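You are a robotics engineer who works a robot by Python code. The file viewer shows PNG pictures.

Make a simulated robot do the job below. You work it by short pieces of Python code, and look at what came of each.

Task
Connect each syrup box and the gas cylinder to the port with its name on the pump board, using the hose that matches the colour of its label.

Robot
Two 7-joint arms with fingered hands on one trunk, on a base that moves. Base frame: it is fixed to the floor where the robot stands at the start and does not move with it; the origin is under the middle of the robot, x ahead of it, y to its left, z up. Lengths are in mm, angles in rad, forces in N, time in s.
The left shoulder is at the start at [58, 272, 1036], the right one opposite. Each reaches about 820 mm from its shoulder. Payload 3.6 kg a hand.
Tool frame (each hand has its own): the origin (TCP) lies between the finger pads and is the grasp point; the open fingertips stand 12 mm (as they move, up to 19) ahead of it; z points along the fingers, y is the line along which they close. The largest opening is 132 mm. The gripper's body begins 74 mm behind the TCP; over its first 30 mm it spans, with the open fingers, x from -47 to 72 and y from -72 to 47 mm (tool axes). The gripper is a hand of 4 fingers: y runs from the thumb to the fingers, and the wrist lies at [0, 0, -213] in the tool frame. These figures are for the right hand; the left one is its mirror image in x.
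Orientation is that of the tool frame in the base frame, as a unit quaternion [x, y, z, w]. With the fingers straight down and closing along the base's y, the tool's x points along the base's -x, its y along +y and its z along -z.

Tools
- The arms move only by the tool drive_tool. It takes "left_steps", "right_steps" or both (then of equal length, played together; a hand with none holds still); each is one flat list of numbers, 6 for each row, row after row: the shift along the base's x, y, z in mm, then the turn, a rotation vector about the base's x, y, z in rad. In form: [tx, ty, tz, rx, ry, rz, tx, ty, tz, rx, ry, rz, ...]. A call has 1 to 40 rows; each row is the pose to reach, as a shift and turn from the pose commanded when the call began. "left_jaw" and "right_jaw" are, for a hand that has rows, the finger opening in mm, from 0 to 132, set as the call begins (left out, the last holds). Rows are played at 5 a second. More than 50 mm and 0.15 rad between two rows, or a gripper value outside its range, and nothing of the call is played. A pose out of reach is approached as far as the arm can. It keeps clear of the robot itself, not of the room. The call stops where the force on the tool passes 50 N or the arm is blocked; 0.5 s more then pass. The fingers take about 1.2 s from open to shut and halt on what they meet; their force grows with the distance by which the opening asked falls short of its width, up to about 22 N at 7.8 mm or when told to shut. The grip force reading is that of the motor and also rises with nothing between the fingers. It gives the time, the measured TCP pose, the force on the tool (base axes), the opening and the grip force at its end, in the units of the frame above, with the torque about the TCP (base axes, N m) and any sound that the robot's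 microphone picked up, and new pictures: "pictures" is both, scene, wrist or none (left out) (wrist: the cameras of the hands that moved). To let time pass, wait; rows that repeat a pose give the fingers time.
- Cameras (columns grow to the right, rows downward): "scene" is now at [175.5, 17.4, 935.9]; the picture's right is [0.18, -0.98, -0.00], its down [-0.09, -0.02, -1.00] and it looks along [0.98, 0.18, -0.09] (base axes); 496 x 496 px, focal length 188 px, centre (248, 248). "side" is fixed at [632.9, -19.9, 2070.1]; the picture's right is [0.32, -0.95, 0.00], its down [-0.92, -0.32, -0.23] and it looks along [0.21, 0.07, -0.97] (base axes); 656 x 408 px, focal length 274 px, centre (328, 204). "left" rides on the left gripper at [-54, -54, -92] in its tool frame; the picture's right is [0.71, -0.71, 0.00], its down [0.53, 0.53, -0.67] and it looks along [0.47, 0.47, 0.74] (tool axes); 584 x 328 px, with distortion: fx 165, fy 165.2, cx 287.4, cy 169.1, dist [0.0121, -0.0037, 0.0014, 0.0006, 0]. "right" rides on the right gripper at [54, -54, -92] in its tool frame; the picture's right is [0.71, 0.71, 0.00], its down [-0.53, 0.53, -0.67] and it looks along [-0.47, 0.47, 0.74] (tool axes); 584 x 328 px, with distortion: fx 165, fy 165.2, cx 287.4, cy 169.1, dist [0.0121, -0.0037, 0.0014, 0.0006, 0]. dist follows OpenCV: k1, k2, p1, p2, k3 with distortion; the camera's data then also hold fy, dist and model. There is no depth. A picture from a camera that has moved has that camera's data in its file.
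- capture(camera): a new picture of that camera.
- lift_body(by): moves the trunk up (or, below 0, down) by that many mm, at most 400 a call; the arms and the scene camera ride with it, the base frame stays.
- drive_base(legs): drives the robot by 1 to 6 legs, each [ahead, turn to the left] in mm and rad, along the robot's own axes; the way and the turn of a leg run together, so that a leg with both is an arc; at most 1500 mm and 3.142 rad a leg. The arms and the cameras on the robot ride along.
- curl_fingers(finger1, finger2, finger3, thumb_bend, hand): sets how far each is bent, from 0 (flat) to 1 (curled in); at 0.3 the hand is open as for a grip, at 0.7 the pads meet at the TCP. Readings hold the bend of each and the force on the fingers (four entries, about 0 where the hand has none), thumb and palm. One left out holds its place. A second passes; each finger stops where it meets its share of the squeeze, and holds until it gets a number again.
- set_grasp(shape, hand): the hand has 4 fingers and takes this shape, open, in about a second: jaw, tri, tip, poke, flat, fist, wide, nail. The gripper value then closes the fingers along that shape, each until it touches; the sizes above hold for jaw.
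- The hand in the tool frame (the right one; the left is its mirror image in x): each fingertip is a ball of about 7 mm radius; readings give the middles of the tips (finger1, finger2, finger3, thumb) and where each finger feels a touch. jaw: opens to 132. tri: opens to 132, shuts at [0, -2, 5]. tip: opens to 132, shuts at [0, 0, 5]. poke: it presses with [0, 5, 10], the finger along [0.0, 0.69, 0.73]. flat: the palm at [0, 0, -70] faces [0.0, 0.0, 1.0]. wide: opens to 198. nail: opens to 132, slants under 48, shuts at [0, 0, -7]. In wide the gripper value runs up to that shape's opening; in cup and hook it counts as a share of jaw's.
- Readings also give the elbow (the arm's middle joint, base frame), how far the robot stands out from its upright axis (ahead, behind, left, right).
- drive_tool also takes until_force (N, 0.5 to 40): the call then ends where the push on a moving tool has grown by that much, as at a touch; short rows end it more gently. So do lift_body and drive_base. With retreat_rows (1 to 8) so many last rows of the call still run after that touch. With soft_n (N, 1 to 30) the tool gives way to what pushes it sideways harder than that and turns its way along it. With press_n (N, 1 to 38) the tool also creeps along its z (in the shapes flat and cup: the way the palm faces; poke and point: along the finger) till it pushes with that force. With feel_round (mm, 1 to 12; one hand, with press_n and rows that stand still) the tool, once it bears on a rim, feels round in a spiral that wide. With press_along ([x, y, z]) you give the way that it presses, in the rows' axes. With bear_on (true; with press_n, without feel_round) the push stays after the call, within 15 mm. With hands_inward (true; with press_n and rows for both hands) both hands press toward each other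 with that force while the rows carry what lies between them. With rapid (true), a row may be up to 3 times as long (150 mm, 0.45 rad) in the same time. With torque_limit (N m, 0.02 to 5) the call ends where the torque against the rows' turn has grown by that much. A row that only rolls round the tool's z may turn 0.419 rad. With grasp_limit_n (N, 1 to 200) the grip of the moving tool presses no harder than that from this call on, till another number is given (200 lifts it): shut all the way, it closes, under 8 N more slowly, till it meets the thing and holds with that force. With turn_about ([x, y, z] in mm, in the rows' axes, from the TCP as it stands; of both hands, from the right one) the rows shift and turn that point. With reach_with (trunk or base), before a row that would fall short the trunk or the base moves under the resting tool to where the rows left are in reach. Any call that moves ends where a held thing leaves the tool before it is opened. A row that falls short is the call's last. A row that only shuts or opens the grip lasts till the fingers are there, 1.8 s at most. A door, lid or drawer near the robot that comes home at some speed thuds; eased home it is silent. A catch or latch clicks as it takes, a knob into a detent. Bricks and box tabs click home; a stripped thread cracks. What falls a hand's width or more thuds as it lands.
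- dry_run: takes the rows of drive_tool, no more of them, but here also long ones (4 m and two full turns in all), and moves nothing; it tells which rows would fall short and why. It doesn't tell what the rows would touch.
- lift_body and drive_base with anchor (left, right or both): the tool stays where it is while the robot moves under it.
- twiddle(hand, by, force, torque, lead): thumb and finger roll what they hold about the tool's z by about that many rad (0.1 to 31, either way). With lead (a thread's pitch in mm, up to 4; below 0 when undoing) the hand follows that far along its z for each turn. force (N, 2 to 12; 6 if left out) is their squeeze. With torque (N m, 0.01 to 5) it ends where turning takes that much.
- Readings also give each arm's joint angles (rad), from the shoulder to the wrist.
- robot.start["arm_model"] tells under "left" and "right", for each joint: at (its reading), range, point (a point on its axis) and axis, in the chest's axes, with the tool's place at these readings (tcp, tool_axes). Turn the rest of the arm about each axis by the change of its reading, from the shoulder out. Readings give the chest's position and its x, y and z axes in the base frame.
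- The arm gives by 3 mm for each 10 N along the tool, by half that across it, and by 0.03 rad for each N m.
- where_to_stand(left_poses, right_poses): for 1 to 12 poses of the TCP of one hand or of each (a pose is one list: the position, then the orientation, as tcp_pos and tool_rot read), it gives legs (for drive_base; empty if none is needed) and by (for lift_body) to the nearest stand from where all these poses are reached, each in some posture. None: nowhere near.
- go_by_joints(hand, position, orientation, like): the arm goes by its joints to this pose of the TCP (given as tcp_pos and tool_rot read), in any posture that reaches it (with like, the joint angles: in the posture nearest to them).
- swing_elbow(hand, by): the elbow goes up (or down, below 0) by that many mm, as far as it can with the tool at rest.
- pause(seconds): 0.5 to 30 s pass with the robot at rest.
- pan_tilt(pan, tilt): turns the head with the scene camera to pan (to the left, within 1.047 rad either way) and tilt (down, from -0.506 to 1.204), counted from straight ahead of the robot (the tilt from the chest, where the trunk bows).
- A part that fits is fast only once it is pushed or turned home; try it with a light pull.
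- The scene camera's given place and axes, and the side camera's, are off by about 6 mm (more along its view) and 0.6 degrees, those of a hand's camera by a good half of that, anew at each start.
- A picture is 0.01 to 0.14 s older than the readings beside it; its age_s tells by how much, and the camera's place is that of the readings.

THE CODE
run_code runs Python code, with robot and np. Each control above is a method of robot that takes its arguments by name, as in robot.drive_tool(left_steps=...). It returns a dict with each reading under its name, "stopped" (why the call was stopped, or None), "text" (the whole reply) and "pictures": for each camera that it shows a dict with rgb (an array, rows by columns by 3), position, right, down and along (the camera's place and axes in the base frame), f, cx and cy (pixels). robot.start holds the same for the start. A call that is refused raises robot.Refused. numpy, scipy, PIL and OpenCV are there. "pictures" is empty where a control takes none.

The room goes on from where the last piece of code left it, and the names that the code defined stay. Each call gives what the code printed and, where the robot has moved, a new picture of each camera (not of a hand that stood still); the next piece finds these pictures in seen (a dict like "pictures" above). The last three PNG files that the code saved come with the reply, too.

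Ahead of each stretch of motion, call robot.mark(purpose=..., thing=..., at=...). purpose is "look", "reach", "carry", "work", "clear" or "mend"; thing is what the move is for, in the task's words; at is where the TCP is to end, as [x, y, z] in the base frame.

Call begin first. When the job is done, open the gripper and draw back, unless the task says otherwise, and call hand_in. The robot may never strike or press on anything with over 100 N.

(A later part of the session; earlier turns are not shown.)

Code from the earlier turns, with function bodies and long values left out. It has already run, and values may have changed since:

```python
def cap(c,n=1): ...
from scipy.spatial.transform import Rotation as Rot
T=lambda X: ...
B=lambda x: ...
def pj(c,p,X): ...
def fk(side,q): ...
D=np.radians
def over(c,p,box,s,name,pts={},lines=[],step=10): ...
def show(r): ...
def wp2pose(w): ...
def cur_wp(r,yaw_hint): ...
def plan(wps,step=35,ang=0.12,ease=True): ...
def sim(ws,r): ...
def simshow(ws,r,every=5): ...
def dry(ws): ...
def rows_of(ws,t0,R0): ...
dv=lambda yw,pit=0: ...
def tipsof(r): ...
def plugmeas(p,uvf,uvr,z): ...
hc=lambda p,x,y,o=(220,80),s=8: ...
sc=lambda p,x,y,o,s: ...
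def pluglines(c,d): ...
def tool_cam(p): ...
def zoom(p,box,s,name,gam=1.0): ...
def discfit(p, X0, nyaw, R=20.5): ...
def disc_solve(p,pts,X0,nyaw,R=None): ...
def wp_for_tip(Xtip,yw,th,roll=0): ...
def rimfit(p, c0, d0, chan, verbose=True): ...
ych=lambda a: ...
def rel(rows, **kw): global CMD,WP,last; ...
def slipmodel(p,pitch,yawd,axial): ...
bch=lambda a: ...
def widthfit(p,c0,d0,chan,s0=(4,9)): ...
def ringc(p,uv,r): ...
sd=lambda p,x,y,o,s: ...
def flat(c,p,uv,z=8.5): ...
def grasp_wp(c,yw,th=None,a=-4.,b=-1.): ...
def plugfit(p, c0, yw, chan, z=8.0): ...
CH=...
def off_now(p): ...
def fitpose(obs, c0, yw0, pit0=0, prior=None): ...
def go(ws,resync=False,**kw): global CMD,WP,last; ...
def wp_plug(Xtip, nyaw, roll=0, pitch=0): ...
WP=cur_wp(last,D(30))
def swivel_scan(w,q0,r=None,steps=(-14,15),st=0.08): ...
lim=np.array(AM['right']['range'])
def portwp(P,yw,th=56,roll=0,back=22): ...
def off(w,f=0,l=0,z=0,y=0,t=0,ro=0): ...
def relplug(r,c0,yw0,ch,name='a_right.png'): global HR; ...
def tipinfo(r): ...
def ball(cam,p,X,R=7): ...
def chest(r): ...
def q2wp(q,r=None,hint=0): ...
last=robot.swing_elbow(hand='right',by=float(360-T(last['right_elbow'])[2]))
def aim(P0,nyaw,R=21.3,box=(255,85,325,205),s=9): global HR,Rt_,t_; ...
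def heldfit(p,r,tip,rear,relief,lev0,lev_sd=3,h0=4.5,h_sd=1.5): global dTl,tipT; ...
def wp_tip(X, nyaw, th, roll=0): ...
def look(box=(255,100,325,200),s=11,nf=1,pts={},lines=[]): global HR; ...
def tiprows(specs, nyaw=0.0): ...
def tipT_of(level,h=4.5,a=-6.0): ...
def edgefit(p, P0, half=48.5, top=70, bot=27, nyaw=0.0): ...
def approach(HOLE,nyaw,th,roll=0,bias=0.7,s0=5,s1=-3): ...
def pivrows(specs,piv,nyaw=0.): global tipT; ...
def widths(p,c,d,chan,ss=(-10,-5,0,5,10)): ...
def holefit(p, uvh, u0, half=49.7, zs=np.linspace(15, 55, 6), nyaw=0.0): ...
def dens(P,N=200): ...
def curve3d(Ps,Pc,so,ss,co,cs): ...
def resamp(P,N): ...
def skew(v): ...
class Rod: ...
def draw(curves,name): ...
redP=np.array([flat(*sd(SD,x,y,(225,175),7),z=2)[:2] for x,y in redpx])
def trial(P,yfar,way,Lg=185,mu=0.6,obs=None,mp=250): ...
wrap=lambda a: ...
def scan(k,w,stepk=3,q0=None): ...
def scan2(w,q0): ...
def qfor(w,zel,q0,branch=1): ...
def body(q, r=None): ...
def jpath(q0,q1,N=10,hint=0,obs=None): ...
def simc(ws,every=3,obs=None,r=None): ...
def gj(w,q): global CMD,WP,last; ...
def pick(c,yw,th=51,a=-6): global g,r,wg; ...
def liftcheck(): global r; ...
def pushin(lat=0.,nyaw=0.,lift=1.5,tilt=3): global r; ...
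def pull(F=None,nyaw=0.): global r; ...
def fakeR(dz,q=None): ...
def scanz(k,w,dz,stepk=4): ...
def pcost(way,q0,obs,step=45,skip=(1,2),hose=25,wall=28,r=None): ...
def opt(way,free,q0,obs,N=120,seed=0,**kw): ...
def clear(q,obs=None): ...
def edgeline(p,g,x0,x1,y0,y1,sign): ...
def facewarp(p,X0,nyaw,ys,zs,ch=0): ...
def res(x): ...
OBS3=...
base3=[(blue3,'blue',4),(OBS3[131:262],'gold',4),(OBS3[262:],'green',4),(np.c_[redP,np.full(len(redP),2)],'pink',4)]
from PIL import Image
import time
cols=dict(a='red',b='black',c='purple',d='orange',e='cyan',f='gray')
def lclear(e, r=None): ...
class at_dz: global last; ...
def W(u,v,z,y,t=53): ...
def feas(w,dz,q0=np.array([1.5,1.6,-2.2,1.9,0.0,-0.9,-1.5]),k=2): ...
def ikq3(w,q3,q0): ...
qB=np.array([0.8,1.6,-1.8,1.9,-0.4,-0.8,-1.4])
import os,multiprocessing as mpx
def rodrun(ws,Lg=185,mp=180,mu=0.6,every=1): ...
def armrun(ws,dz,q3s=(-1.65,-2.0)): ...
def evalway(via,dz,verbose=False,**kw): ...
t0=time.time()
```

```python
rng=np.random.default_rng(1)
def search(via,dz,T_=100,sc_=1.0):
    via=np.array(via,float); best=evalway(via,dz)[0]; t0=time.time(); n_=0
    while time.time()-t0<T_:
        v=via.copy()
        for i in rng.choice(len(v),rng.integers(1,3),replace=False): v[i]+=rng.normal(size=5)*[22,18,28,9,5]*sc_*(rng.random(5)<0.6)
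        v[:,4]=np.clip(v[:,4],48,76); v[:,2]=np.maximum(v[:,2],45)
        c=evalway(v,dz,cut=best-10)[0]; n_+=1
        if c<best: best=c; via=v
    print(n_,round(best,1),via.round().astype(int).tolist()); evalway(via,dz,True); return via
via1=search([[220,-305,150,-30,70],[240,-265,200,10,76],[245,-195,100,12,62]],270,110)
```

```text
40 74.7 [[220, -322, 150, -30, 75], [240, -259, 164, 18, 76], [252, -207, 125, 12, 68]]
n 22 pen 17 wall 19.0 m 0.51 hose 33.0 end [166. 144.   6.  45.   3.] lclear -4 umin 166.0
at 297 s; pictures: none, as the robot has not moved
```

```python
with at_dz(270):
  for spec in [(220,-280,200,25,76),(220,-250,200,20,76),(250,-250,250,15,70),(260,-280,250,0,65),(280,-280,200,-10,60),(300,-300,150,-20,70),(200,-230,280,15,70),(150,-230,200,10,70),(100,-250,150,0,70),(60,-280,100,-20,70),(60,-220,100,10,70),(20,-250,80,-10,70),(0,-200,80,10,70)]:
    w=W(*spec); s=''
    for q3 in(-1.6,-2.05):
        q,e,el=ikq3(w,q3,qB); c=clear(q,OBS3); S_=body(q); k=np.argmin([a[1]-r_ for a,r_ in S_]); s+=' | %s e%.2f el%s w%d(k%d) h%d'%(q.round(1),e,el.round().astype(int),c['wall'],k,c['hose'])
    print(spec,s)
```

```text
(220, -280, 200, 25, 76)  | [ 0.2  1.5 -1.6  1.3 -1.6 -1.2 -0.6] e0.00 el[ -27 -313  546] w-25(k11) h94 | [ 0.5  1.5 -2.   1.3 -1.5 -1.4 -0.6] e0.00 el[   5 -296  546] w-25(k11) h94
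(220, -250, 200, 20, 76)  | [ 0.2  1.5 -1.6  1.5 -1.5 -1.2 -0.8] e0.00 el[ -24 -313  553] w8(k11) h78 | [ 0.5  1.5 -2.   1.5 -1.4 -1.4 -0.8] e0.00 el[  11 -294  555] w22(k11) h78
(250, -250, 250, 15, 70)  | [ 0.3  1.7 -1.6  1.8 -1.3 -1.  -0.9] e0.00 el[ -21 -314  619] w6(k4) h48 | [ 0.7  1.7 -2.   1.8 -1.3 -1.1 -0.8] e0.00 el[   0 -303  623] w16(k4) h48
(260, -280, 250, 0, 65)  | [ 0.4  1.8 -1.6  1.8 -0.9 -0.9 -1. ] e0.00 el[ -19 -312  631] w8(k4) h39 | [ 0.8  1.7 -2.   1.8 -1.  -1.  -1. ] e0.00 el[  -1 -302  637] w16(k4) h39
(280, -280, 200, -10, 60)  | [ 0.5  1.6 -1.6  1.8 -0.6 -0.9 -1.2] e0.00 el[   3 -302  591] w17(k4) h35 | [ 0.8  1.6 -2.   1.7 -0.6 -0.9 -1.1] e0.00 el[  31 -285  601] w32(k4) h35
(300, -300, 150, -20, 70)  | [ 0.4  1.3 -1.6  1.5 -0.6 -1.1 -1.2] e0.00 el[  20 -277  511] w43(k16) h64 | [ 0.7  1.3 -2.   1.5 -0.4 -1.2 -1. ] e0.00 el[  59 -250  523] w58(k16) h64
(200, -230, 280, 15, 70)  | [ 0.2  1.8 -1.6  2.  -1.3 -1.1 -1. ] e0.00 el[ -36 -316  654] w5(k4) h95 | [ 0.7  1.8 -2.   2.  -1.3 -1.1 -1. ] e0.00 el[ -26 -311  655] w10(k4) h95
(150, -230, 200, 10, 70)  | [ 0.1  1.6 -1.6  1.9 -1.2 -1.3 -1.1] e0.00 el[ -38 -321  572] w1(k4) h109 | [ 0.5  1.6 -2.   1.9 -1.2 -1.4 -1. ] e0.00 el[  -4 -305  571] w14(k4) h109
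(100, -250, 150, 0, 70)  | [-0.   1.4 -1.6  1.8 -1.1 -1.4 -1.1] e0.00 el[ -57 -318  515] w4(k4) h158 | [ 0.3  1.4 -2.   1.8 -1.  -1.6 -1. ] e0.00 el[ -11 -296  508] w22(k4) h158
(60, -280, 100, -20, 70)  | [-0.   1.2 -1.6  1.7 -0.8 -1.6 -1.1] e0.00 el[ -72 -300  456] w23(k4) h212 | [ 0.3  1.1 -2.   1.7 -0.6 -1.8 -0.9] e0.00 el[ -18 -270  447] w46(k4) h212
(60, -220, 100, 10, 70)  | [-0.1  1.2 -1.6  1.6 -1.3 -1.4 -1.1] e0.00 el[ -81 -308  466] w16(k4) h182 | [ 0.2  1.2 -2.   1.6 -1.2 -1.6 -1. ] e0.00 el[ -31 -282  454] w35(k4) h182
(20, -250, 80, -10, 70)  | [-0.1  1.1 -1.6  1.6 -1.  -1.6 -1.1] e0.00 el[-102 -295  434] w28(k4) h224 | [ 0.2  1.  -2.   1.6 -0.8 -1.8 -1. ] e0.00 el[ -46 -266  419] w50(k4) h224
(0, -200, 80, 10, 70)  | [-0.2  1.1 -1.6  1.5 -1.4 -1.5 -1.2] e0.00 el[-114 -300  436] w25(k4) h207 | [ 0.1  1.1 -2.   1.5 -1.2 -1.7 -1.1] e0.00 el[ -61 -272  418] w45(k4) h207
at 297 s; pictures: none, as the robot has not moved
```

```python
RD={}
for k,via in dict(
 a=[[240,-322,110,-45,66],[290,-300,160,-15,70],[260,-220,120,5,64]],
 b=[[100,-310,70,-45,66],[20,-250,80,-5,70],[150,-200,70,15,62]],
 c=[[230,-320,130,-45,66],[275,-290,215,-10,62],[225,-200,200,5,62],[235,-170,90,5,58]],
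 d=[[200,-320,70,-40,58],[235,-285,75,0,58],[245,-210,60,12,56]],
 e=[[200,-310,100,-45,60],[200,-200,250,-10,62],[200,-130,330,20,66],[215,-150,120,15,60]],
 f=[[200,-310,70,-45,60],[180,-200,120,10,66],[170,-120,180,55,70],[215,-150,90,30,60]],
 ).items():
    print(k,end=' '); c,RD[k]=evalway(via,270,True)
draw(base3+[(RD[k].track[-1],cols[k],2) for k in RD],'m.png')
```

```text
a n 18 pen 0 wall 31.0 m 0.57 hose 38.0 end [190. 187.   6.  51.   3.] lclear -46 umin 189.0
b n 23 pen 7 wall 23.0 m 0.24 hose 97.0 end [156. 188.   6.  51.   3.] lclear -22 umin 156.0
c n 23 pen 40 wall 12.0 m 0.57 hose 15.0 end [180. 171.   6.  45.   3.] lclear -33 umin 180.0
d n 17 pen 0 wall 36.0 m 0.57 hose 84.0 end [194. 211.   6.  56.   3.] lclear -47 umin 194.0
e n 31 pen 83 wall 9.0 m 0.18 hose 13.0 end [164. 182.   6.  49.   3.] lclear -28 umin 164.0
f n 27 pen 26 wall 16.0 m 0.57 hose 34.0 end [168. 198.   6.  55.   3.] lclear -34 umin 168.0
at 297 s; pictures: m.png
```

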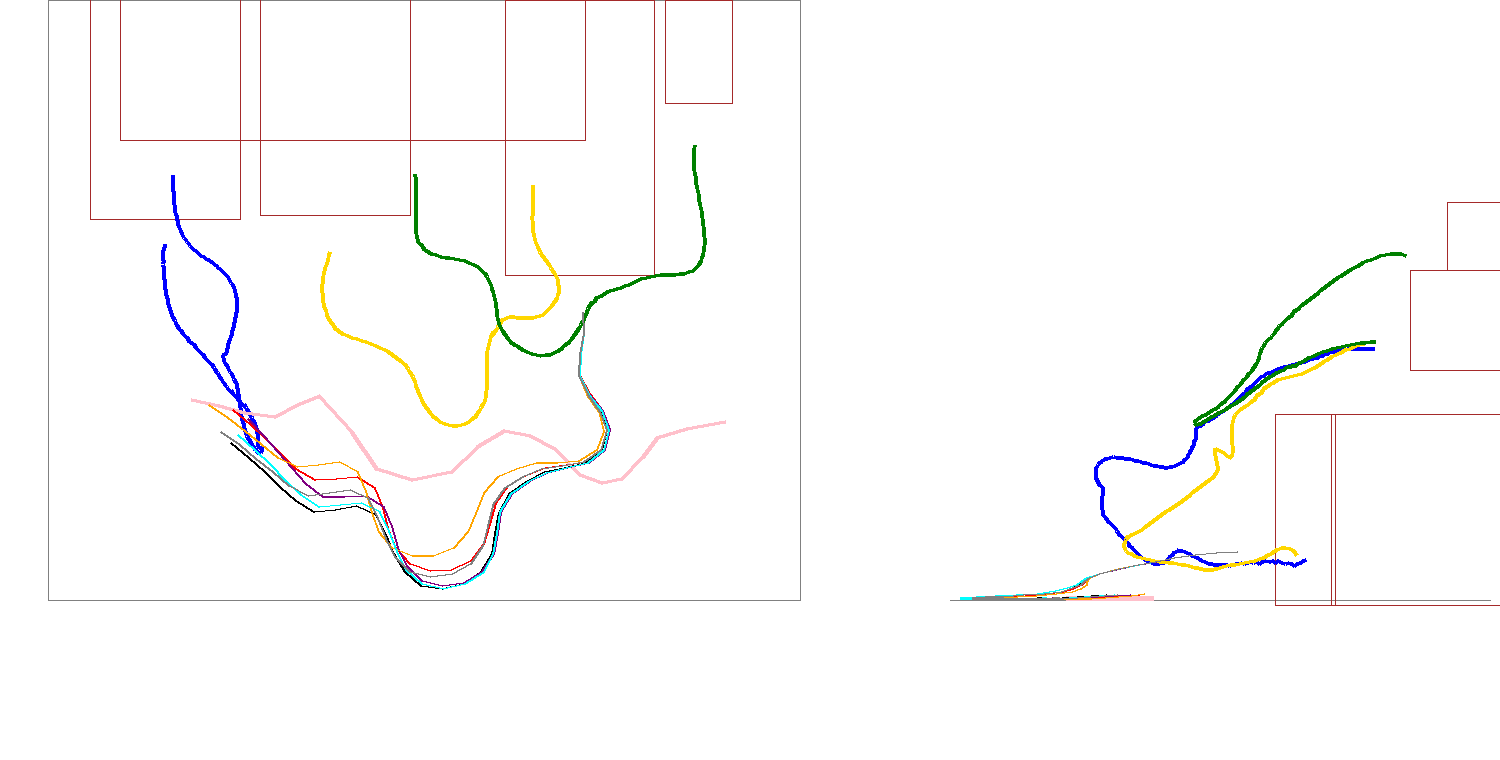

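```python
RD={}
for k,wy in dict(
 a=[[180,-325,60,-72],[180,-250,250,-45],[260,-50,340,-10],[360,110,290,0],[446,129,256,0]],
 b=[[180,-325,60,-72],[140,-250,180,-35],[140,-80,260,0],[280,80,290,0],[390,125,265,0],[446,129,256,0]],
 c=[[180,-325,60,-72],[200,-280,280,-30],[280,-150,380,5],[340,60,340,5],[400,125,270,0],[446,129,256,0]],
 ).items():
    print(k,end=' '); RD[k]=trial(redP,82,wy,Lg=185,mp=180,obs=OBS3); print('   ',lclear(RD[k].end()),[t[-1].round().astype(int).tolist() for t in RD[k].track[::7]])
draw(base3+[(RD[k].track[-1],cols[k],2) for k in RD],'m.png')
```

```text
a far plug [198. 238.   4.  72.   1.]
    [-44, -39] [[203, 256, 6], [203, 255, 6], [199, 236, 5], [198, 235, 5], [198, 235, 5], [198, 235, 5], [198, 235, 4], [198, 238, 4]]
b far plug [197. 251.   5.  73.   1.]
    [-35, -33] [[203, 256, 6], [203, 255, 6], [200, 243, 6], [199, 241, 6], [199, 241, 6], [200, 241, 5], [200, 241, 5], [197, 251, 5]]
c far plug [173. 150.   4.  75.  -3.]
    [-6, -6] [[203, 256, 6], [201, 249, 6], [189, 197, 6], [176, 157, 6], [173, 149, 6], [173, 149, 5], [173, 149, 4], [173, 150, 4]]
at 297 s; pictures: m.png
```

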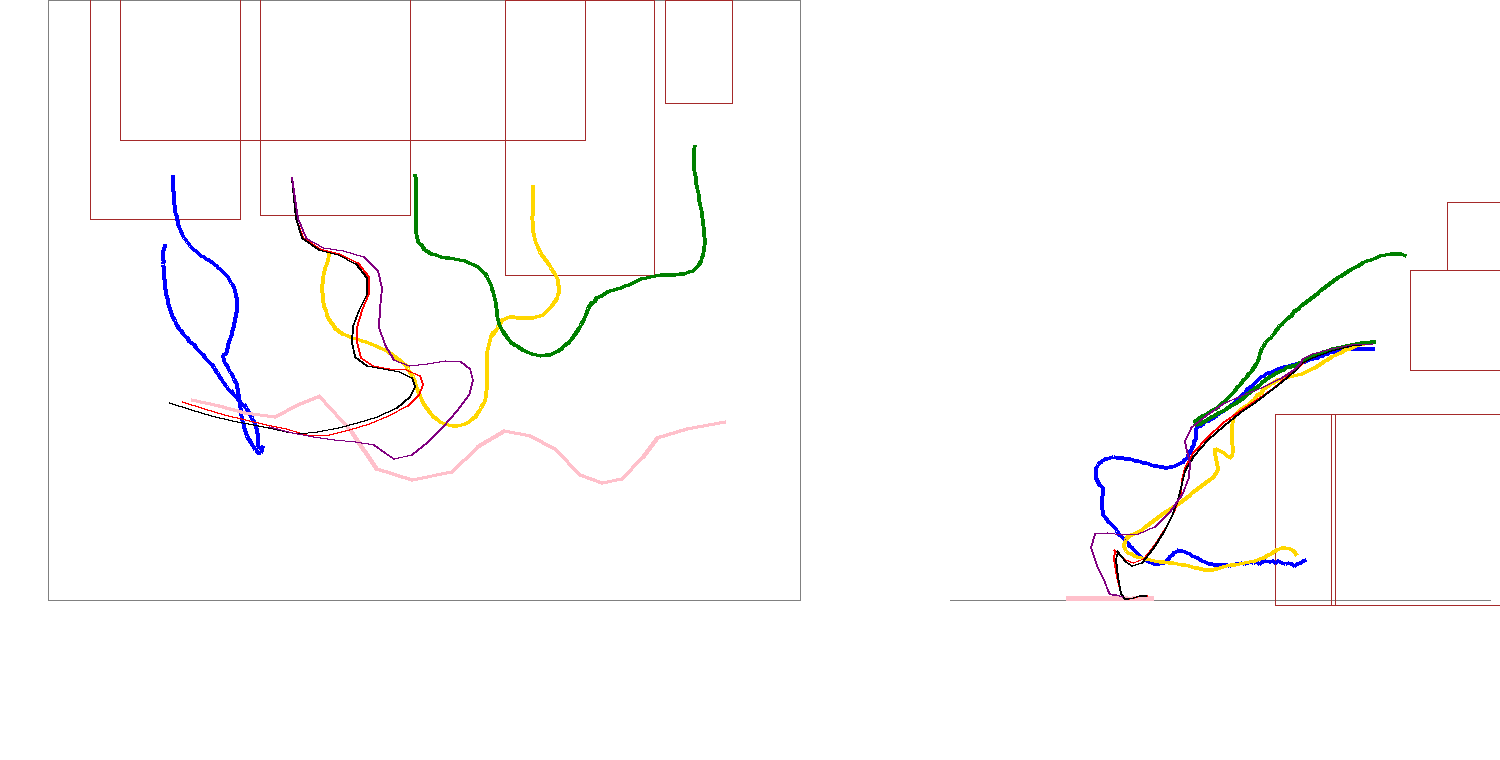

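```python
wret=off(WP,-45,0,30)
robot.mark(purpose='clear',thing='green hose plug in the gas cylinder',at=[float(x) for x in wp2pose(wret)[0]])
r=rel([[0,0,0],[-3,0,0],[-11,0,1]],right_jaw=40,grasp_limit_n=16); tipinfo(r)
r=go(plan([WP,off(WP,-12,0,10),wret],step=18,ease=False))
look(box=(230,80,350,220),s=7)
Lc=cap('left'); Image.fromarray(Lc['rgb'].astype(np.uint8)).resize((1168,656)).save('left.png')
print(r['left_tcp_pos'],r['left_elbow'] if 'left_elbow' in r else [k for k in r])
```

```text
stopped None | t 299.5
 tcp(T) [ 461.85 -275.38  360.5 ] F(T) [-0.96  0.57 -0.2 ] tq(T) [ 0.01 -0.01  0.05] elbow(T) [  -8. -288.  437.]
 q [ 1.66  1.87 -1.61  1.33 -1.51  0.67 -0.52] w 39.9 gf 0.1 jaw bend [0.58, 0.58, 0.58, 0.58] ff [0.0, 0.1, 0.1, 0.0, 0.0, 0.1]
 tips [[26.0, -0.3, 4.8], [-0.3, 25.7, 4.9], [-26.2, -0.3, 4.5], [0.3, -27.3, 5.7]]
 >> right joints allow a turn about the tool's z of: [3.491, -2.443]
 pinch [ 466.09 -275.46  357.85] ypr [-1.04 57.95 -0.01]
 tips x',y',z [[18.6, 18.2, 4.8], [-18.4, 18.0, 4.9], [-18.3, -18.7, 4.5], [19.5, -19.1, 5.7]] lower dist 36.7
stopped None | t 300.5
 tcp(T) [ 431.21 -273.15  385.8 ] F(T) [ 0.31 -0.33 -0.5 ] tq(T) [-0.   -0.01 -0.02] elbow(T) [ -33. -297.  442.]
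 q [ 1.71  1.96 -1.54  1.44 -1.57  0.77 -0.47] w 39.9 gf 0.1 jaw bend [0.58, 0.58, 0.58, 0.58] ff [0.0, 0.0, 0.0, 0.0, 0.1, 0.0]
 tips [[26.0, -0.3, 4.8], [-0.3, 25.7, 4.9], [-26.2, -0.3, 4.5], [0.3, -27.3, 5.7]]
 >> right joints allow a turn about the tool's z of: [3.491, -2.443]
 pinch [ 435.44 -273.23  383.15] ypr deg [-1.04 57.95 -0.01]
[339.8, 561.9, 1322.7] [105.5, 458.6, 1405.7]
at 300 s; pictures: scene, right, side, a_right.png, left.png
```

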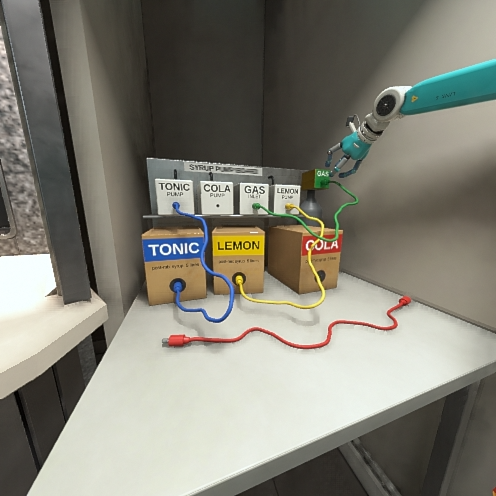

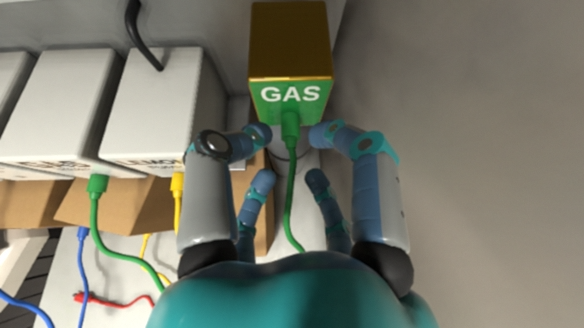

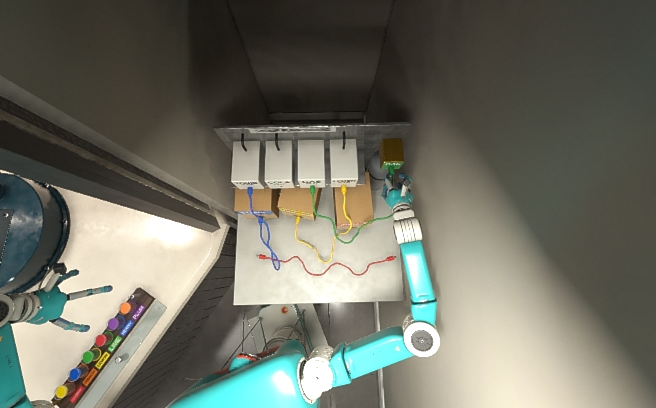

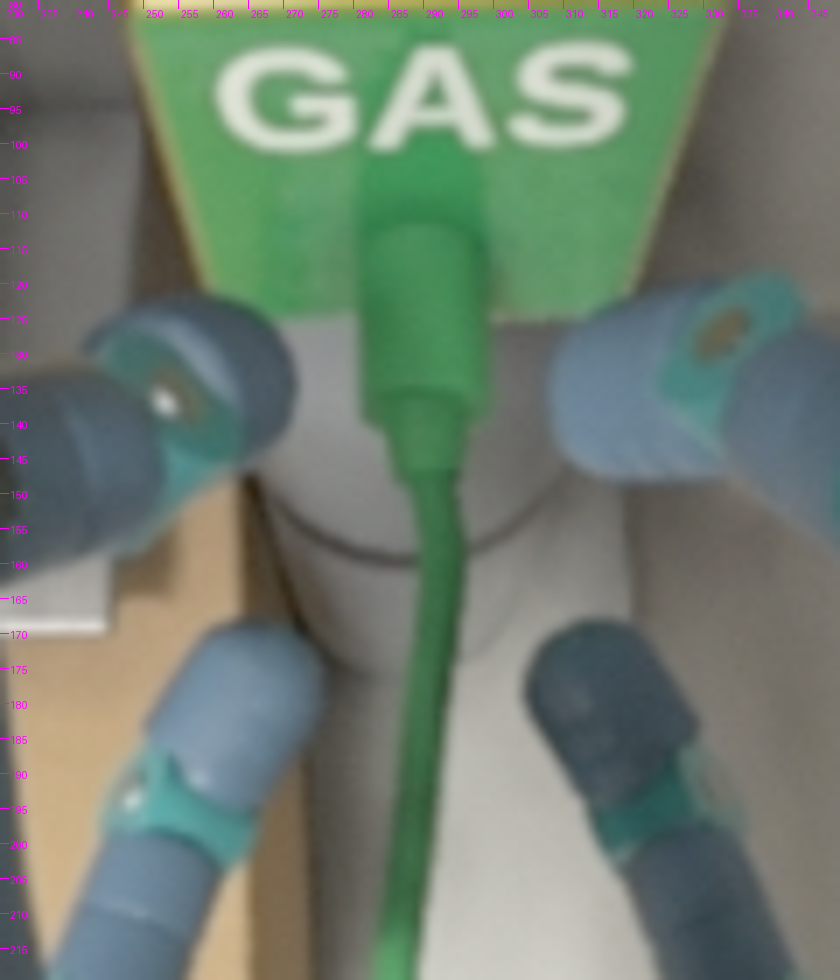

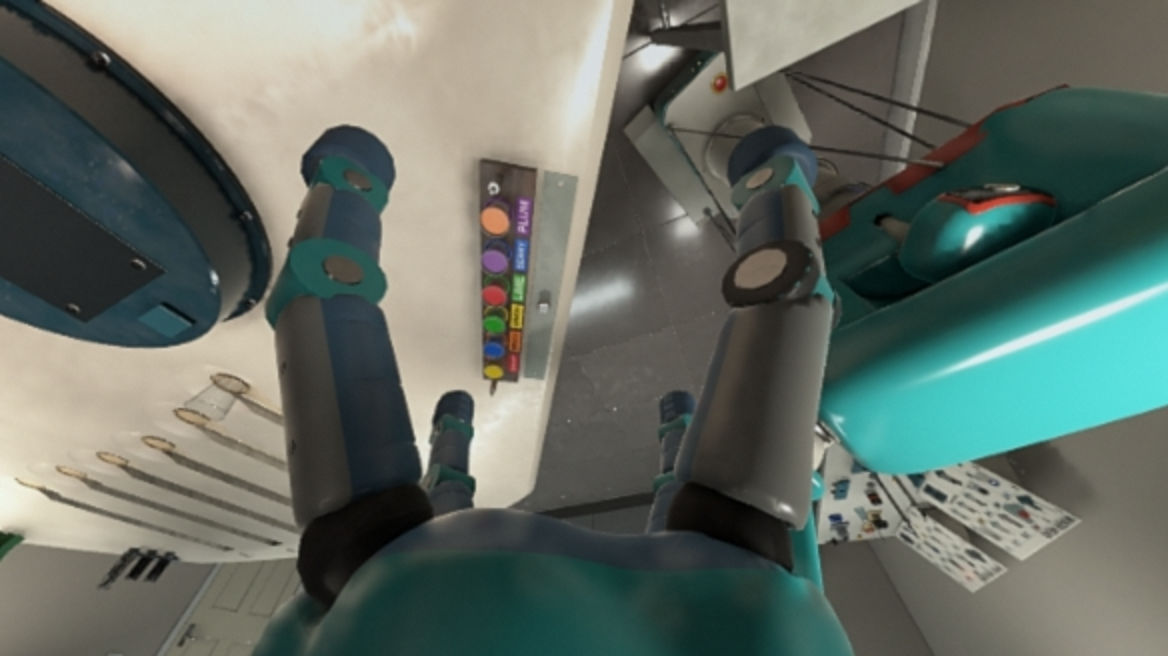

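```python
Ch,cp=chest(last); ql=np.array(last['left_joint angles']); pl=fk('left',ql)[2]@Ch.T+cp; print(pl.round())
S=seen['side']
for dz in (0,150,210): print(dz,pj('side',S,pl[[3,5]]+[0,0,dz]).round())
print('chest',cp,Ch.round(3))
DZ=150
cR=np.array([185,-329,8.]); ywR=D(-76)
hov=off(grasp_wp(cR,ywR,D(51),a=-7,b=-3.5),-9,0,30); whi=off(hov,-10,0,90)
q0=np.array(last['right_joint angles'])
with at_dz(DZ):
    for q3 in (-1.7,-2.1):
        q1,e,el=ikq3(whi,q3,[0.6,1.3,q3,1.5,0.6,-1.2,-1.2]); print(q1,e,el); jpath(q0,q1,10,obs=OBS3)
```

```text
[[   7.  251. 1131.]
 [ -21.  303. 1165.]
 [   8.  351. 1240.]
 [ 105.  459. 1406.]
 [ 170.  500. 1464.]
 [ 340.  562. 1539.]
 [ 340.  562. 1484.]]
0 [[ 28. 435.]
 [-26. 316.]]
150 [[ -74.  493.]
 [-172.  336.]]
210 [[-138.  529.]
 [-271.  350.]]
chest [ 134.5   77.8 1130. ] [[ 0.75 -0.66  0.03]
 [ 0.66  0.75  0.02]
 [-0.04  0.    1.  ]]
[ 0.85  1.64 -1.7   1.99  0.67 -1.43 -1.24] 9.855652086863376e-07 [  29.93 -285.13  503.2 ]
0.00 [ 434. -274.  536.] [-1. 58. -0.] elbow [ -33. -299.  592.] {'hose': 160, 'box': 126, 'wall': 30, 'table': 469}
0.10 [ 450. -208.  514.] [ 8. 62.  8.] elbow [ -23. -295.  590.] {'hose': 144, 'box': 104, 'wall': 31, 'table': 467}
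0.20 [ 458. -160.  495.] [14. 67. 17.] elbow [ -13. -292.  586.] {'hose': 143, 'box': 102, 'wall': 33, 'table': 465}
0.30 [ 464. -133.  475.] [15. 72. 26.] elbow [  -4. -290.  581.] {'hose': 137, 'box': 100, 'wall': 34, 'table': 447}
0.40 [ 468. -127.  448.] [12. 75. 34.] elbow [   4. -287.  574.] {'hose': 118, 'box': 81, 'wall': 35, 'table': 413}
0.50 [ 468. -141.  408.] [ 2. 74. 41.] elbow [  12. -286.  565.] {'hose': 91, 'box': 42, 'wall': 36, 'table': 372}
0.60 [ 456. -171.  354.] [-14.  69.  44.] elbow [  18. -284.  555.] {'hose': 56, 'box': -2, 'wall': 36, 'table': 324}
0.70 [ 423. -209.  289.] [-33.  60.  42.] elbow [  23. -284.  543.] {'hose': 13, 'box': 30, 'wall': 36, 'table': 270}
0.80 [ 366. -250.  223.] [-51.  52.  33.] elbow [  27. -284.  531.] {'hose': -44, 'box': 8, 'wall': 36, 'table': 217}
0.90 [ 283. -286.  168.] [-65.  50.  18.] elbow [  29. -284.  517.] {'hose': 23, 'box': 22, 'wall': 35, 'table': 171}
1.00 [ 181. -313.  136.] [-76.  51.   0.] elbow [  30. -285.  503.] {'hose': 74, 'box': 107, 'wall': 33, 'table': 141}
[ 1.17  1.6  -2.1   1.98  0.71 -1.36 -1.15] 2.061486557406998e-05 [  49.58 -268.7   520.3 ]
0.00 [ 434. -274.  536.] [-1. 58. -0.] elbow [ -33. -299.  592.] {'hose': 160, 'box': 126, 'wall': 30, 'table': 469}
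0.10 [ 450. -208.  509.] [ 8. 61.  9.] elbow [ -22. -295.  590.] {'hose': 140, 'box': 100, 'wall': 32, 'table': 468}
0.20 [ 457. -158.  485.] [13. 65. 18.] elbow [ -11. -291.  587.] {'hose': 136, 'box': 96, 'wall': 34, 'table': 466}
0.30 [ 462. -130.  461.] [14. 69. 27.] elbow [  -2. -288.  582.] {'hose': 130, 'box': 95, 'wall': 36, 'table': 436}
0.40 [ 466. -122.  430.] [10. 71. 36.] elbow [   8. -284.  576.] {'hose': 113, 'box': 65, 'wall': 38, 'table': 400}
0.50 [ 464. -134.  388.] [-1. 69. 43.] elbow [  17. -281.  569.] {'hose': 89, 'box': 25, 'wall': 39, 'table': 358}
0.60 [ 451. -161.  334.] [-17.  62.  45.] elbow [  25. -278.  561.] {'hose': 52, 'box': -15, 'wall': 41, 'table': 310}
0.70 [ 418. -199.  271.] [-36.  54.  42.] elbow [  32. -275.  552.] {'hose': 4, 'box': 27, 'wall': 43, 'table': 258}
0.80 [ 361. -241.  209.] [-53.  48.  32.] elbow [  39. -273.  542.] {'hose': -37, 'box': -5, 'wall': 45, 'table': 207}
0.90 [ 279. -281.  160.] [-65.  48.  18.] elbow [  45. -271.  532.] {'hose': 20, 'box': 22, 'wall': 46, 'table': 166}
1.00 [ 181. -313.  136.] [-76.  51.  -0.] elbow [  50. -269.  520.] {'hose': 74, 'box': 107, 'wall': 47, 'table': 141}
at 300 s; pictures: none, as the robot has not moved
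```

```python
def jclear(q0,q1,N=12):
    cs=[clear(q0*(1-f)+q1*f,OBS3) for f in np.linspace(0,1,N+1)]; return {k:min(c[k] for c in cs) for k in cs[0]}
with at_dz(DZ):
    for spec in [(150,-290,220,-70,52),(150,-280,280,-65,54),(120,-290,200,-72,52),(120,-270,250,-70,54),(180,-260,300,-60,54),(200,-260,340,-55,54),(160,-300,250,-76,52),(100,-300,160,-76,52),(140,-300,300,-76,52)]:
        w=np.r_[spec[:3],D(spec[3]),D(spec[4]),0]
        for q3 in(-1.7,-2.2):
            q1,e,el=ikq3(w,q3,[0.8,1.6,q3,1.9,0.6,-1.4,-1.2]); print(spec,q1,'e%.2f'%e,el.round(),jclear(q0,q1))
```

```text
(150, -290, 220, -70, 52) [ 0.96  1.88 -1.7   2.34  0.64 -1.56 -1.31] e0.00 [ -16. -302.  560.] {'hose': -7, 'box': 49, 'wall': 18, 'table': 223}
(150, -290, 220, -70, 52) [ 1.43  1.87 -2.2   2.32  0.62 -1.54 -1.29] e0.00 [ -12. -298.  565.] {'hose': -7, 'box': 47, 'wall': 22, 'table': 223}
(150, -280, 280, -65, 54) [ 1.11  2.03 -1.7   2.47  0.65 -1.61 -1.47] e0.00 [ -54. -308.  586.] {'hose': 46, 'box': 98, 'wall': 12, 'table': 281}
(150, -280, 280, -65, 54) [ 1.61  2.05 -2.2   2.46  0.6  -1.65 -1.53] e0.00 [ -62. -314.  572.] {'hose': 49, 'box': 104, 'wall': 9, 'table': 281}
(120, -290, 200, -72, 52) [ 0.86  1.85 -1.7   2.38  0.6  -1.58 -1.19] e0.00 [ -12. -302.  550.] {'hose': -4, 'box': 47, 'wall': 17, 'table': 203}
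(120, -290, 200, -72, 52) [ 1.32  1.83 -2.2   2.36  0.58 -1.56 -1.16] e0.00 [  -4. -296.  558.] {'hose': -9, 'box': 41, 'wall': 23, 'table': 203}
(120, -270, 250, -70, 54) [ 1.    1.92 -1.7   2.5   0.66 -1.7  -1.27] e0.00 [ -27. -304.  569.] {'hose': 24, 'box': 72, 'wall': 16, 'table': 251}
(120, -270, 250, -70, 54) [ 1.47  1.92 -2.2   2.49  0.62 -1.7  -1.27] e0.00 [ -27. -303.  570.] {'hose': 24, 'box': 71, 'wall': 17, 'table': 251}
(180, -260, 300, -60, 54) [ 1.23  2.01 -1.7   2.46  0.68 -1.62 -1.59] e0.00 [ -48. -307.  584.] {'hose': 63, 'box': 105, 'wall': 14, 'table': 301}
(180, -260, 300, -60, 54) [ 1.73  2.03 -2.2   2.44  0.63 -1.65 -1.63] e0.00 [ -54. -312.  572.] {'hose': 64, 'box': 109, 'wall': 12, 'table': 301}
(200, -260, 340, -55, 54) [ 1.38  2.1  -1.7   2.45  0.72 -1.57 -1.8 ] e0.00 [ -75. -313.  590.] {'hose': 90, 'box': 126, 'wall': 10, 'table': 341}
(200, -260, 340, -55, 54) [ 1.92  2.14 -2.2   2.43  0.65 -1.65 -1.9 ] e0.00 [ -82. -322.  560.] {'hose': 93, 'box': 126, 'wall': 7, 'table': 341}
(160, -300, 250, -76, 52) [ 1.09  1.92 -1.7   2.29  0.79 -1.6  -1.38] e0.00 [ -25. -302.  571.] {'hose': 10, 'box': 73, 'wall': 18, 'table': 254}
(160, -300, 250, -76, 52) [ 1.57  1.92 -2.2   2.27  0.76 -1.59 -1.38] e0.00 [ -24. -301.  572.] {'hose': 9, 'box': 72, 'wall': 19, 'table': 253}
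(100, -300, 160, -76, 52) [ 0.75  1.76 -1.7   2.3   0.57 -1.57 -1.07] e0.00 [   2. -300.  524.] {'hose': -44, 'box': 23, 'wall': 19, 'table': 163}
(100, -300, 160, -76, 52) [ 1.18  1.72 -2.2   2.29  0.58 -1.52 -0.99] e0.00 [  21. -287.  537.] {'hose': -44, 'box': 16, 'wall': 30, 'table': 163}
(140, -300, 300, -76, 52) [ 1.22  2.08 -1.7   2.4   0.85 -1.66 -1.49] e0.00 [ -68. -310.  591.] {'hose': 59, 'box': 101, 'wall': 11, 'table': 303}
(140, -300, 300, -76, 52) [ 1.75  2.11 -2.2   2.39  0.77 -1.74 -1.57] e0.00 [ -79. -320.  567.] {'hose': 65, 'box': 106, 'wall': 6, 'table': 303}
at 300 s; pictures: none, as the robot has not moved
```

```python
for dz in(150,200,250):
  print(dz)
  with at_dz(dz):
    for spec in [(190,-305,200,-72,52),(200,-300,250,-68,52),(220,-300,300,-62,52),(240,-290,330,-55,54),(200,-310,280,-76,52),(230,-260,300,-70,50)]:
        w=np.r_[spec[:3],D(spec[3]),D(spec[4]),0]
        for q3 in(-2.0,):
            q1,e,el=ikq3(w,q3,[0.8,1.6,q3,1.9,0.6,-1.4,-1.2]); print(spec,q1,'e%.2f'%e,el.round(),jclear(q0,q1))
```

```text
150
(190, -305, 200, -72, 52) [ 1.24  1.77 -2.    2.13  0.69 -1.46 -1.33] e0.00 [  13. -288.  551.] {'hose': -36, 'box': 26, 'wall': 30, 'table': 203}
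(200, -300, 250, -68, 52) [ 1.39  1.9  -2.    2.21  0.7  -1.49 -1.51] e0.00 [ -19. -300.  570.] {'hose': 8, 'box': 65, 'wall': 21, 'table': 253}
(220, -300, 300, -62, 52) [ 1.56  2.02 -2.    2.24  0.71 -1.48 -1.75] e0.00 [ -53. -310.  578.] {'hose': 42, 'box': 87, 'wall': 13, 'table': 303}
(240, -290, 330, -55, 54) [ 1.65  2.07 -2.    2.25  0.67 -1.47 -1.9 ] e0.00 [ -64. -314.  577.] {'hose': 59, 'box': 100, 'wall': 11, 'table': 331}
(200, -310, 280, -76, 52) [ 1.51  1.92 -2.    2.16  0.84 -1.59 -1.55] e0.00 [ -24. -300.  575.] {'hose': 19, 'box': 64, 'wall': 21, 'table': 283}
(230, -260, 300, -70, 50) [ 1.63  1.85 -2.    2.17  0.91 -1.63 -1.61] e0.00 [  -1. -288.  579.] {'hose': 35, 'box': 72, 'wall': 30, 'table': 306}
200
(190, -305, 200, -72, 52) [ 1.12  1.64 -2.    2.03  0.65 -1.41 -1.21] e0.00 [  41. -275.  572.] {'hose': -38, 'box': 19, 'wall': 30, 'table': 203}
(200, -300, 250, -68, 52) [ 1.24  1.77 -2.    2.14  0.64 -1.44 -1.36] e0.00 [  13. -288.  601.] {'hose': 12, 'box': 63, 'wall': 30, 'table': 253}
(220, -300, 300, -62, 52) [ 1.38  1.91 -2.    2.19  0.64 -1.41 -1.58] e0.00 [ -21. -301.  621.] {'hose': 38, 'box': 81, 'wall': 20, 'table': 303}
(240, -290, 330, -55, 54) [ 1.47  1.96 -2.    2.22  0.59 -1.4  -1.72] e0.00 [ -35. -305.  626.] {'hose': 56, 'box': 93, 'wall': 16, 'table': 331}
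(200, -310, 280, -76, 52) [ 1.35  1.81 -2.    2.1   0.8  -1.51 -1.41] e0.00 [   6. -290.  612.] {'hose': 15, 'box': 61, 'wall': 29, 'table': 283}
(230, -260, 300, -70, 50) [ 1.48  1.75 -2.    2.13  0.85 -1.55 -1.48] e0.00 [  23. -278.  616.] {'hose': 33, 'box': 72, 'wall': 30, 'table': 306}
250
(190, -305, 200, -72, 52) [ 1.02  1.5  -2.    1.91  0.62 -1.36 -1.12] e0.00 [  62. -261.  587.] {'hose': -36, 'box': 17, 'wall': 30, 'table': 203}
(200, -300, 250, -68, 52) [ 1.12  1.64 -2.    2.04  0.6  -1.39 -1.25] e0.00 [  41. -275.  622.] {'hose': 13, 'box': 55, 'wall': 30, 'table': 253}
(220, -300, 300, -62, 52) [ 1.24  1.78 -2.    2.11  0.57 -1.36 -1.43] e0.00 [  11. -289.  652.] {'hose': 35, 'box': 79, 'wall': 29, 'table': 303}
(240, -290, 330, -55, 54) [ 1.31  1.84 -2.    2.16  0.51 -1.35 -1.55] e0.00 [  -3. -294.  662.] {'hose': 53, 'box': 89, 'wall': 25, 'table': 331}
(200, -310, 280, -76, 52) [ 1.22  1.69 -2.    2.02  0.75 -1.44 -1.29] e0.00 [  34. -278.  638.] {'hose': 15, 'box': 62, 'wall': 30, 'table': 283}
(230, -260, 300, -70, 50) [ 1.34  1.65 -2.    2.06  0.79 -1.48 -1.36] e0.00 [  48. -266.  645.] {'hose': 32, 'box': 74, 'wall': 30, 'table': 306}
at 300 s; pictures: none, as the robot has not moved
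```

```python
robot.mark(purpose='reach',thing='red hose, right plug',at=[float(x) for x in wp2pose(grasp_wp(cR,ywR,D(51),a=-6,b=-3.5))[0]])
last=robot.lift_body(by=150); show(last); CMD=None; WP=cur_wp(last,0); print(WP,chest(last))
q0=np.array(last['right_joint angles'])
wmid=np.r_[215,-250,320,D(-70),D(50),0]
q1,e,el=ikq3(wmid,-2.05,[1.6,1.8,-2,2.1,0.9,-1.6,-1.6]); print(q1,e,el); jpath(q0,q1,10,obs=OBS3)
ws=plan([wmid,np.r_[185,-305,170,D(-75),D(51),0],hov],step=40,ang=0.11); simc(ws,1,OBS3,fakeR(0,q1));
```

```text
stopped None | t 302.8
 tcp(T) [ 431.85 -274.57  535.7 ] F(T) [ 0.06 -0.98  0.5 ] tq(T) [ 0.02 -0.03  0.01] elbow(T) [ -33. -296.  591.]
 q [ 1.11  1.93 -1.    1.41 -1.53  0.76 -0.48] w 39.9 gf 0.0 jaw bend [0.58, 0.58, 0.58, 0.58] ff [0.1, 0.0, 0.0, 0.0, 0.0, 0.1]
 tips [[26.0, -0.3, 4.8], [-0.3, 25.7, 4.9], [-26.2, -0.3, 4.5], [0.3, -27.3, 5.7]]
[ 436.09 -274.65  533.04   -0.02    1.01   -0.  ] (array([[ 0.75, -0.66,  0.  ],
       [ 0.66,  0.75,  0.  ],
       [-0.  ,  0.  ,  1.  ]]), array([ 130. ,   72.9, 1279.7]))
[ 1.72  1.85 -2.05  2.23  0.94 -1.7  -1.61] 8.776809887962988e-05 [ -11.71 -292.39  583.72]
0.00 [ 435. -275.  534.] [-1. 58. -0.] elbow [ -32. -299.  592.] {'hose': 158, 'box': 124, 'wall': 28, 'table': 462}
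0.10 [ 447. -200.  542.] [11. 66.  9.] elbow [ -30. -299.  590.] {'hose': 170, 'box': 132, 'wall': 28, 'table': 462}
0.20 [ 449. -148.  558.] [19. 76. 17.] elbow [ -27. -298.  588.] {'hose': 199, 'box': 157, 'wall': 28, 'table': 462}
0.30 [ 449. -121.  573.] [22. 86. 25.] elbow [ -25. -298.  587.] {'hose': 212, 'box': 177, 'wall': 28, 'table': 462}
0.40 [ 451. -119.  578.] [21. 94. 34.] elbow [ -23. -297.  585.] {'hose': 211, 'box': 180, 'wall': 28, 'table': 463}
0.50 [ 451. -136.  563.] [14. 97. 42.] elbow [ -21. -297.  584.] {'hose': 196, 'box': 162, 'wall': 28, 'table': 463}
0.60 [ 444. -163.  526.] [-2. 91. 47.] elbow [ -18. -296.  584.] {'hose': 165, 'box': 129, 'wall': 28, 'table': 464}
0.70 [ 420. -193.  470.] [-26.  76.  47.] elbow [ -17. -295.  583.] {'hose': 115, 'box': 92, 'wall': 28, 'table': 431}
0.80 [ 373. -219.  408.] [-47.  62.  38.] elbow [ -15. -294.  583.] {'hose': 71, 'box': 102, 'wall': 29, 'table': 388}
0.90 [ 303. -238.  353.] [-62.  54.  21.] elbow [ -13. -293.  583.] {'hose': 58, 'box': 142, 'wall': 29, 'table': 350}
1.00 [ 215. -250.  320.] [-70.  50.   0.] elbow [ -12. -292.  584.] {'hose': 89, 'box': 147, 'wall': 29, 'table': 326}
0 [ 211. -256.  308.] [ 1.69  1.85 -2.07  2.22  0.92 -1.67 -1.58] err0.000 el [ -11. -293.  582.] {'hose': 86, 'box': 141, 'wall': 28, 'table': 314}
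1 [ 202. -270.  277.] [ 1.62  1.83 -2.12  2.21  0.87 -1.61 -1.5 ] err0.000 el [  -7. -292.  577.] {'hose': 84, 'box': 126, 'wall': 28, 'table': 283}
2 [ 195. -283.  246.] [ 1.55  1.79 -2.18  2.18  0.82 -1.55 -1.41] err0.000 el [   2. -289.  571.] {'hose': 87, 'box': 115, 'wall': 30, 'table': 251}
3 [ 189. -294.  213.] [ 1.48  1.74 -2.22  2.13  0.78 -1.48 -1.32] err0.000 el [  17. -282.  563.] {'hose': 85, 'box': 110, 'wall': 35, 'table': 218}
4 [ 185. -303.  179.] [ 1.39  1.66 -2.25  2.06  0.76 -1.4  -1.23] err0.000 el [  35. -273.  550.] {'hose': 75, 'box': 107, 'wall': 43, 'table': 184}
5 [ 184. -310.  145.] [ 1.31  1.57 -2.27  1.98  0.74 -1.34 -1.14] err0.000 el [  54. -261.  532.] {'hose': 71, 'box': 105, 'wall': 54, 'table': 150}
6 [ 184. -316.  110.] [ 1.23  1.48 -2.27  1.89  0.73 -1.27 -1.07] err0.000 el [  70. -249.  510.] {'hose': 73, 'box': 105, 'wall': 51, 'table': 115}
7 [ 183. -320.   76.] [ 1.14  1.38 -2.27  1.78  0.73 -1.21 -1.01] err0.000 el [  83. -237.  484.] {'hose': 60, 'box': 105, 'wall': 47, 'table': 80}
8 [ 183. -322.   55.] [ 1.09  1.33 -2.26  1.72  0.73 -1.18 -0.98] err0.000 el [  89. -229.  467.] {'hose': 56, 'box': 105, 'wall': 45, 'table': 59}
9 [ 183. -322.   46.] [ 1.07  1.3  -2.26  1.69  0.73 -1.17 -0.97] err0.000 el [  90. -226.  460.] {'hose': 56, 'box': 105, 'wall': 44, 'table': 51}
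at 303 s; pictures: scene, right, left, side
```

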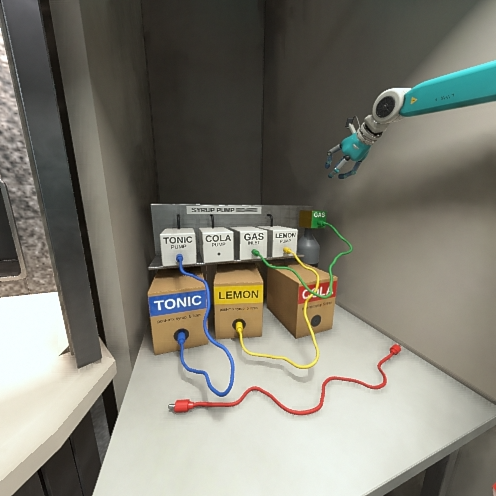

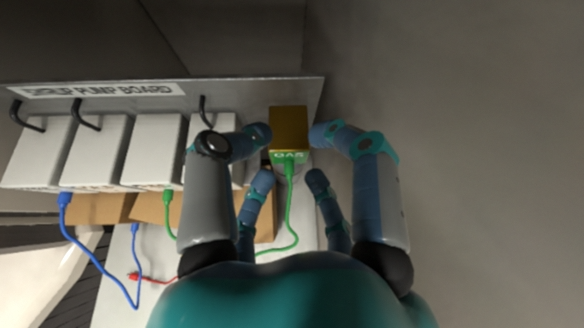

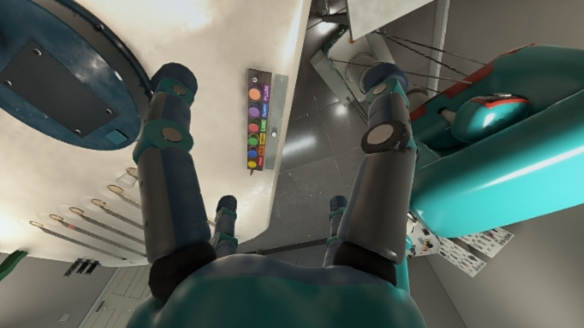

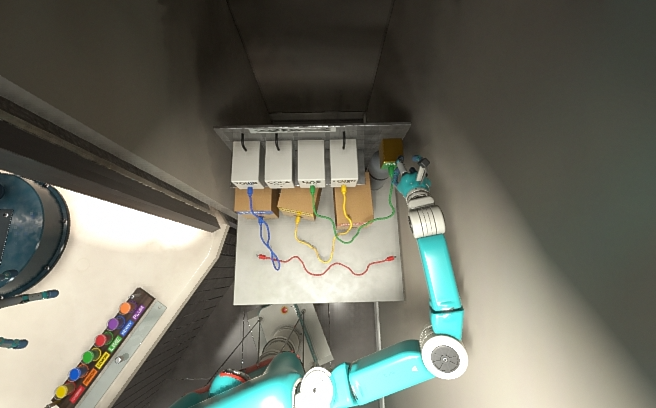

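```python
r=gj(wmid,q1)
assert not r['stopped'] and r['right_joint angles'][5]<0
ws=plan([WP,np.r_[185,-305,170,D(-75),D(51),0],hov],step=42,ang=0.11)
r=go(ws,right_jaw=40)
HR=cap('right',2)
c,yw=plugfit(HR,cR,ywR,CH['r'])
over('right',HR,(250,100,330,210),9,'a_right.png',{},pluglines(B(c),dv(yw)),10)
```

```text
stopped None | t 306.7
 tcp(T) [ 212.75 -245.74  323.7 ] F(T) [-0.22 -0.02 -0.4 ] tq(T) [ 0.04 -0.05  0.01] elbow(T) [ -14. -296.  579.]
 q [ 1.47  1.87 -1.78  2.24  0.95 -1.71 -1.63] w 39.9 gf 0.0 jaw bend [0.58, 0.58, 0.58, 0.58] ff [0.1, 0.0, 0.0, 0.0, 0.0, 0.1]
 tips [[26.0, -0.3, 4.8], [-0.3, 25.7, 4.9], [-26.2, -0.3, 4.5], [0.3, -27.3, 5.7]]
 pinch [ 214.07 -249.33  320.48] [-69.79  49.96   0.01]
stopped None | t 309.0
 tcp(T) [ 183.31 -318.54   48.8 ] F(T) [-0.42 -0.27 -0.4 ] tq(T) [-0.04 -0.01  0.01] elbow(T) [  70. -243.  454.]
 q [ 0.92  1.35 -2.04  1.68  0.68 -1.23 -1.06] w 39.9 gf 0.2 jaw bend [0.58, 0.58, 0.58, 0.58] ff [0.1, 0.1, 0.0, 0.0, 0.1, 0.1]
 tips [[26.0, -0.3, 4.8], [-0.3, 25.7, 4.9], [-26.2, -0.3, 4.5], [0.3, -27.3, 5.7]]
 >> right joints allow a turn about the tool's z of: [6.283, -2.094]
 pinch [ 184.24 -322.32   45.67] ypr deg [-76.08  51.18  -0.11]
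 plug [ 183.57 -326.86    8.  ] yaw -74.5 widths [20.6 19.7 19.5 19.7 19.5]
at 309 s; pictures: scene, right, side, a_right.png
```

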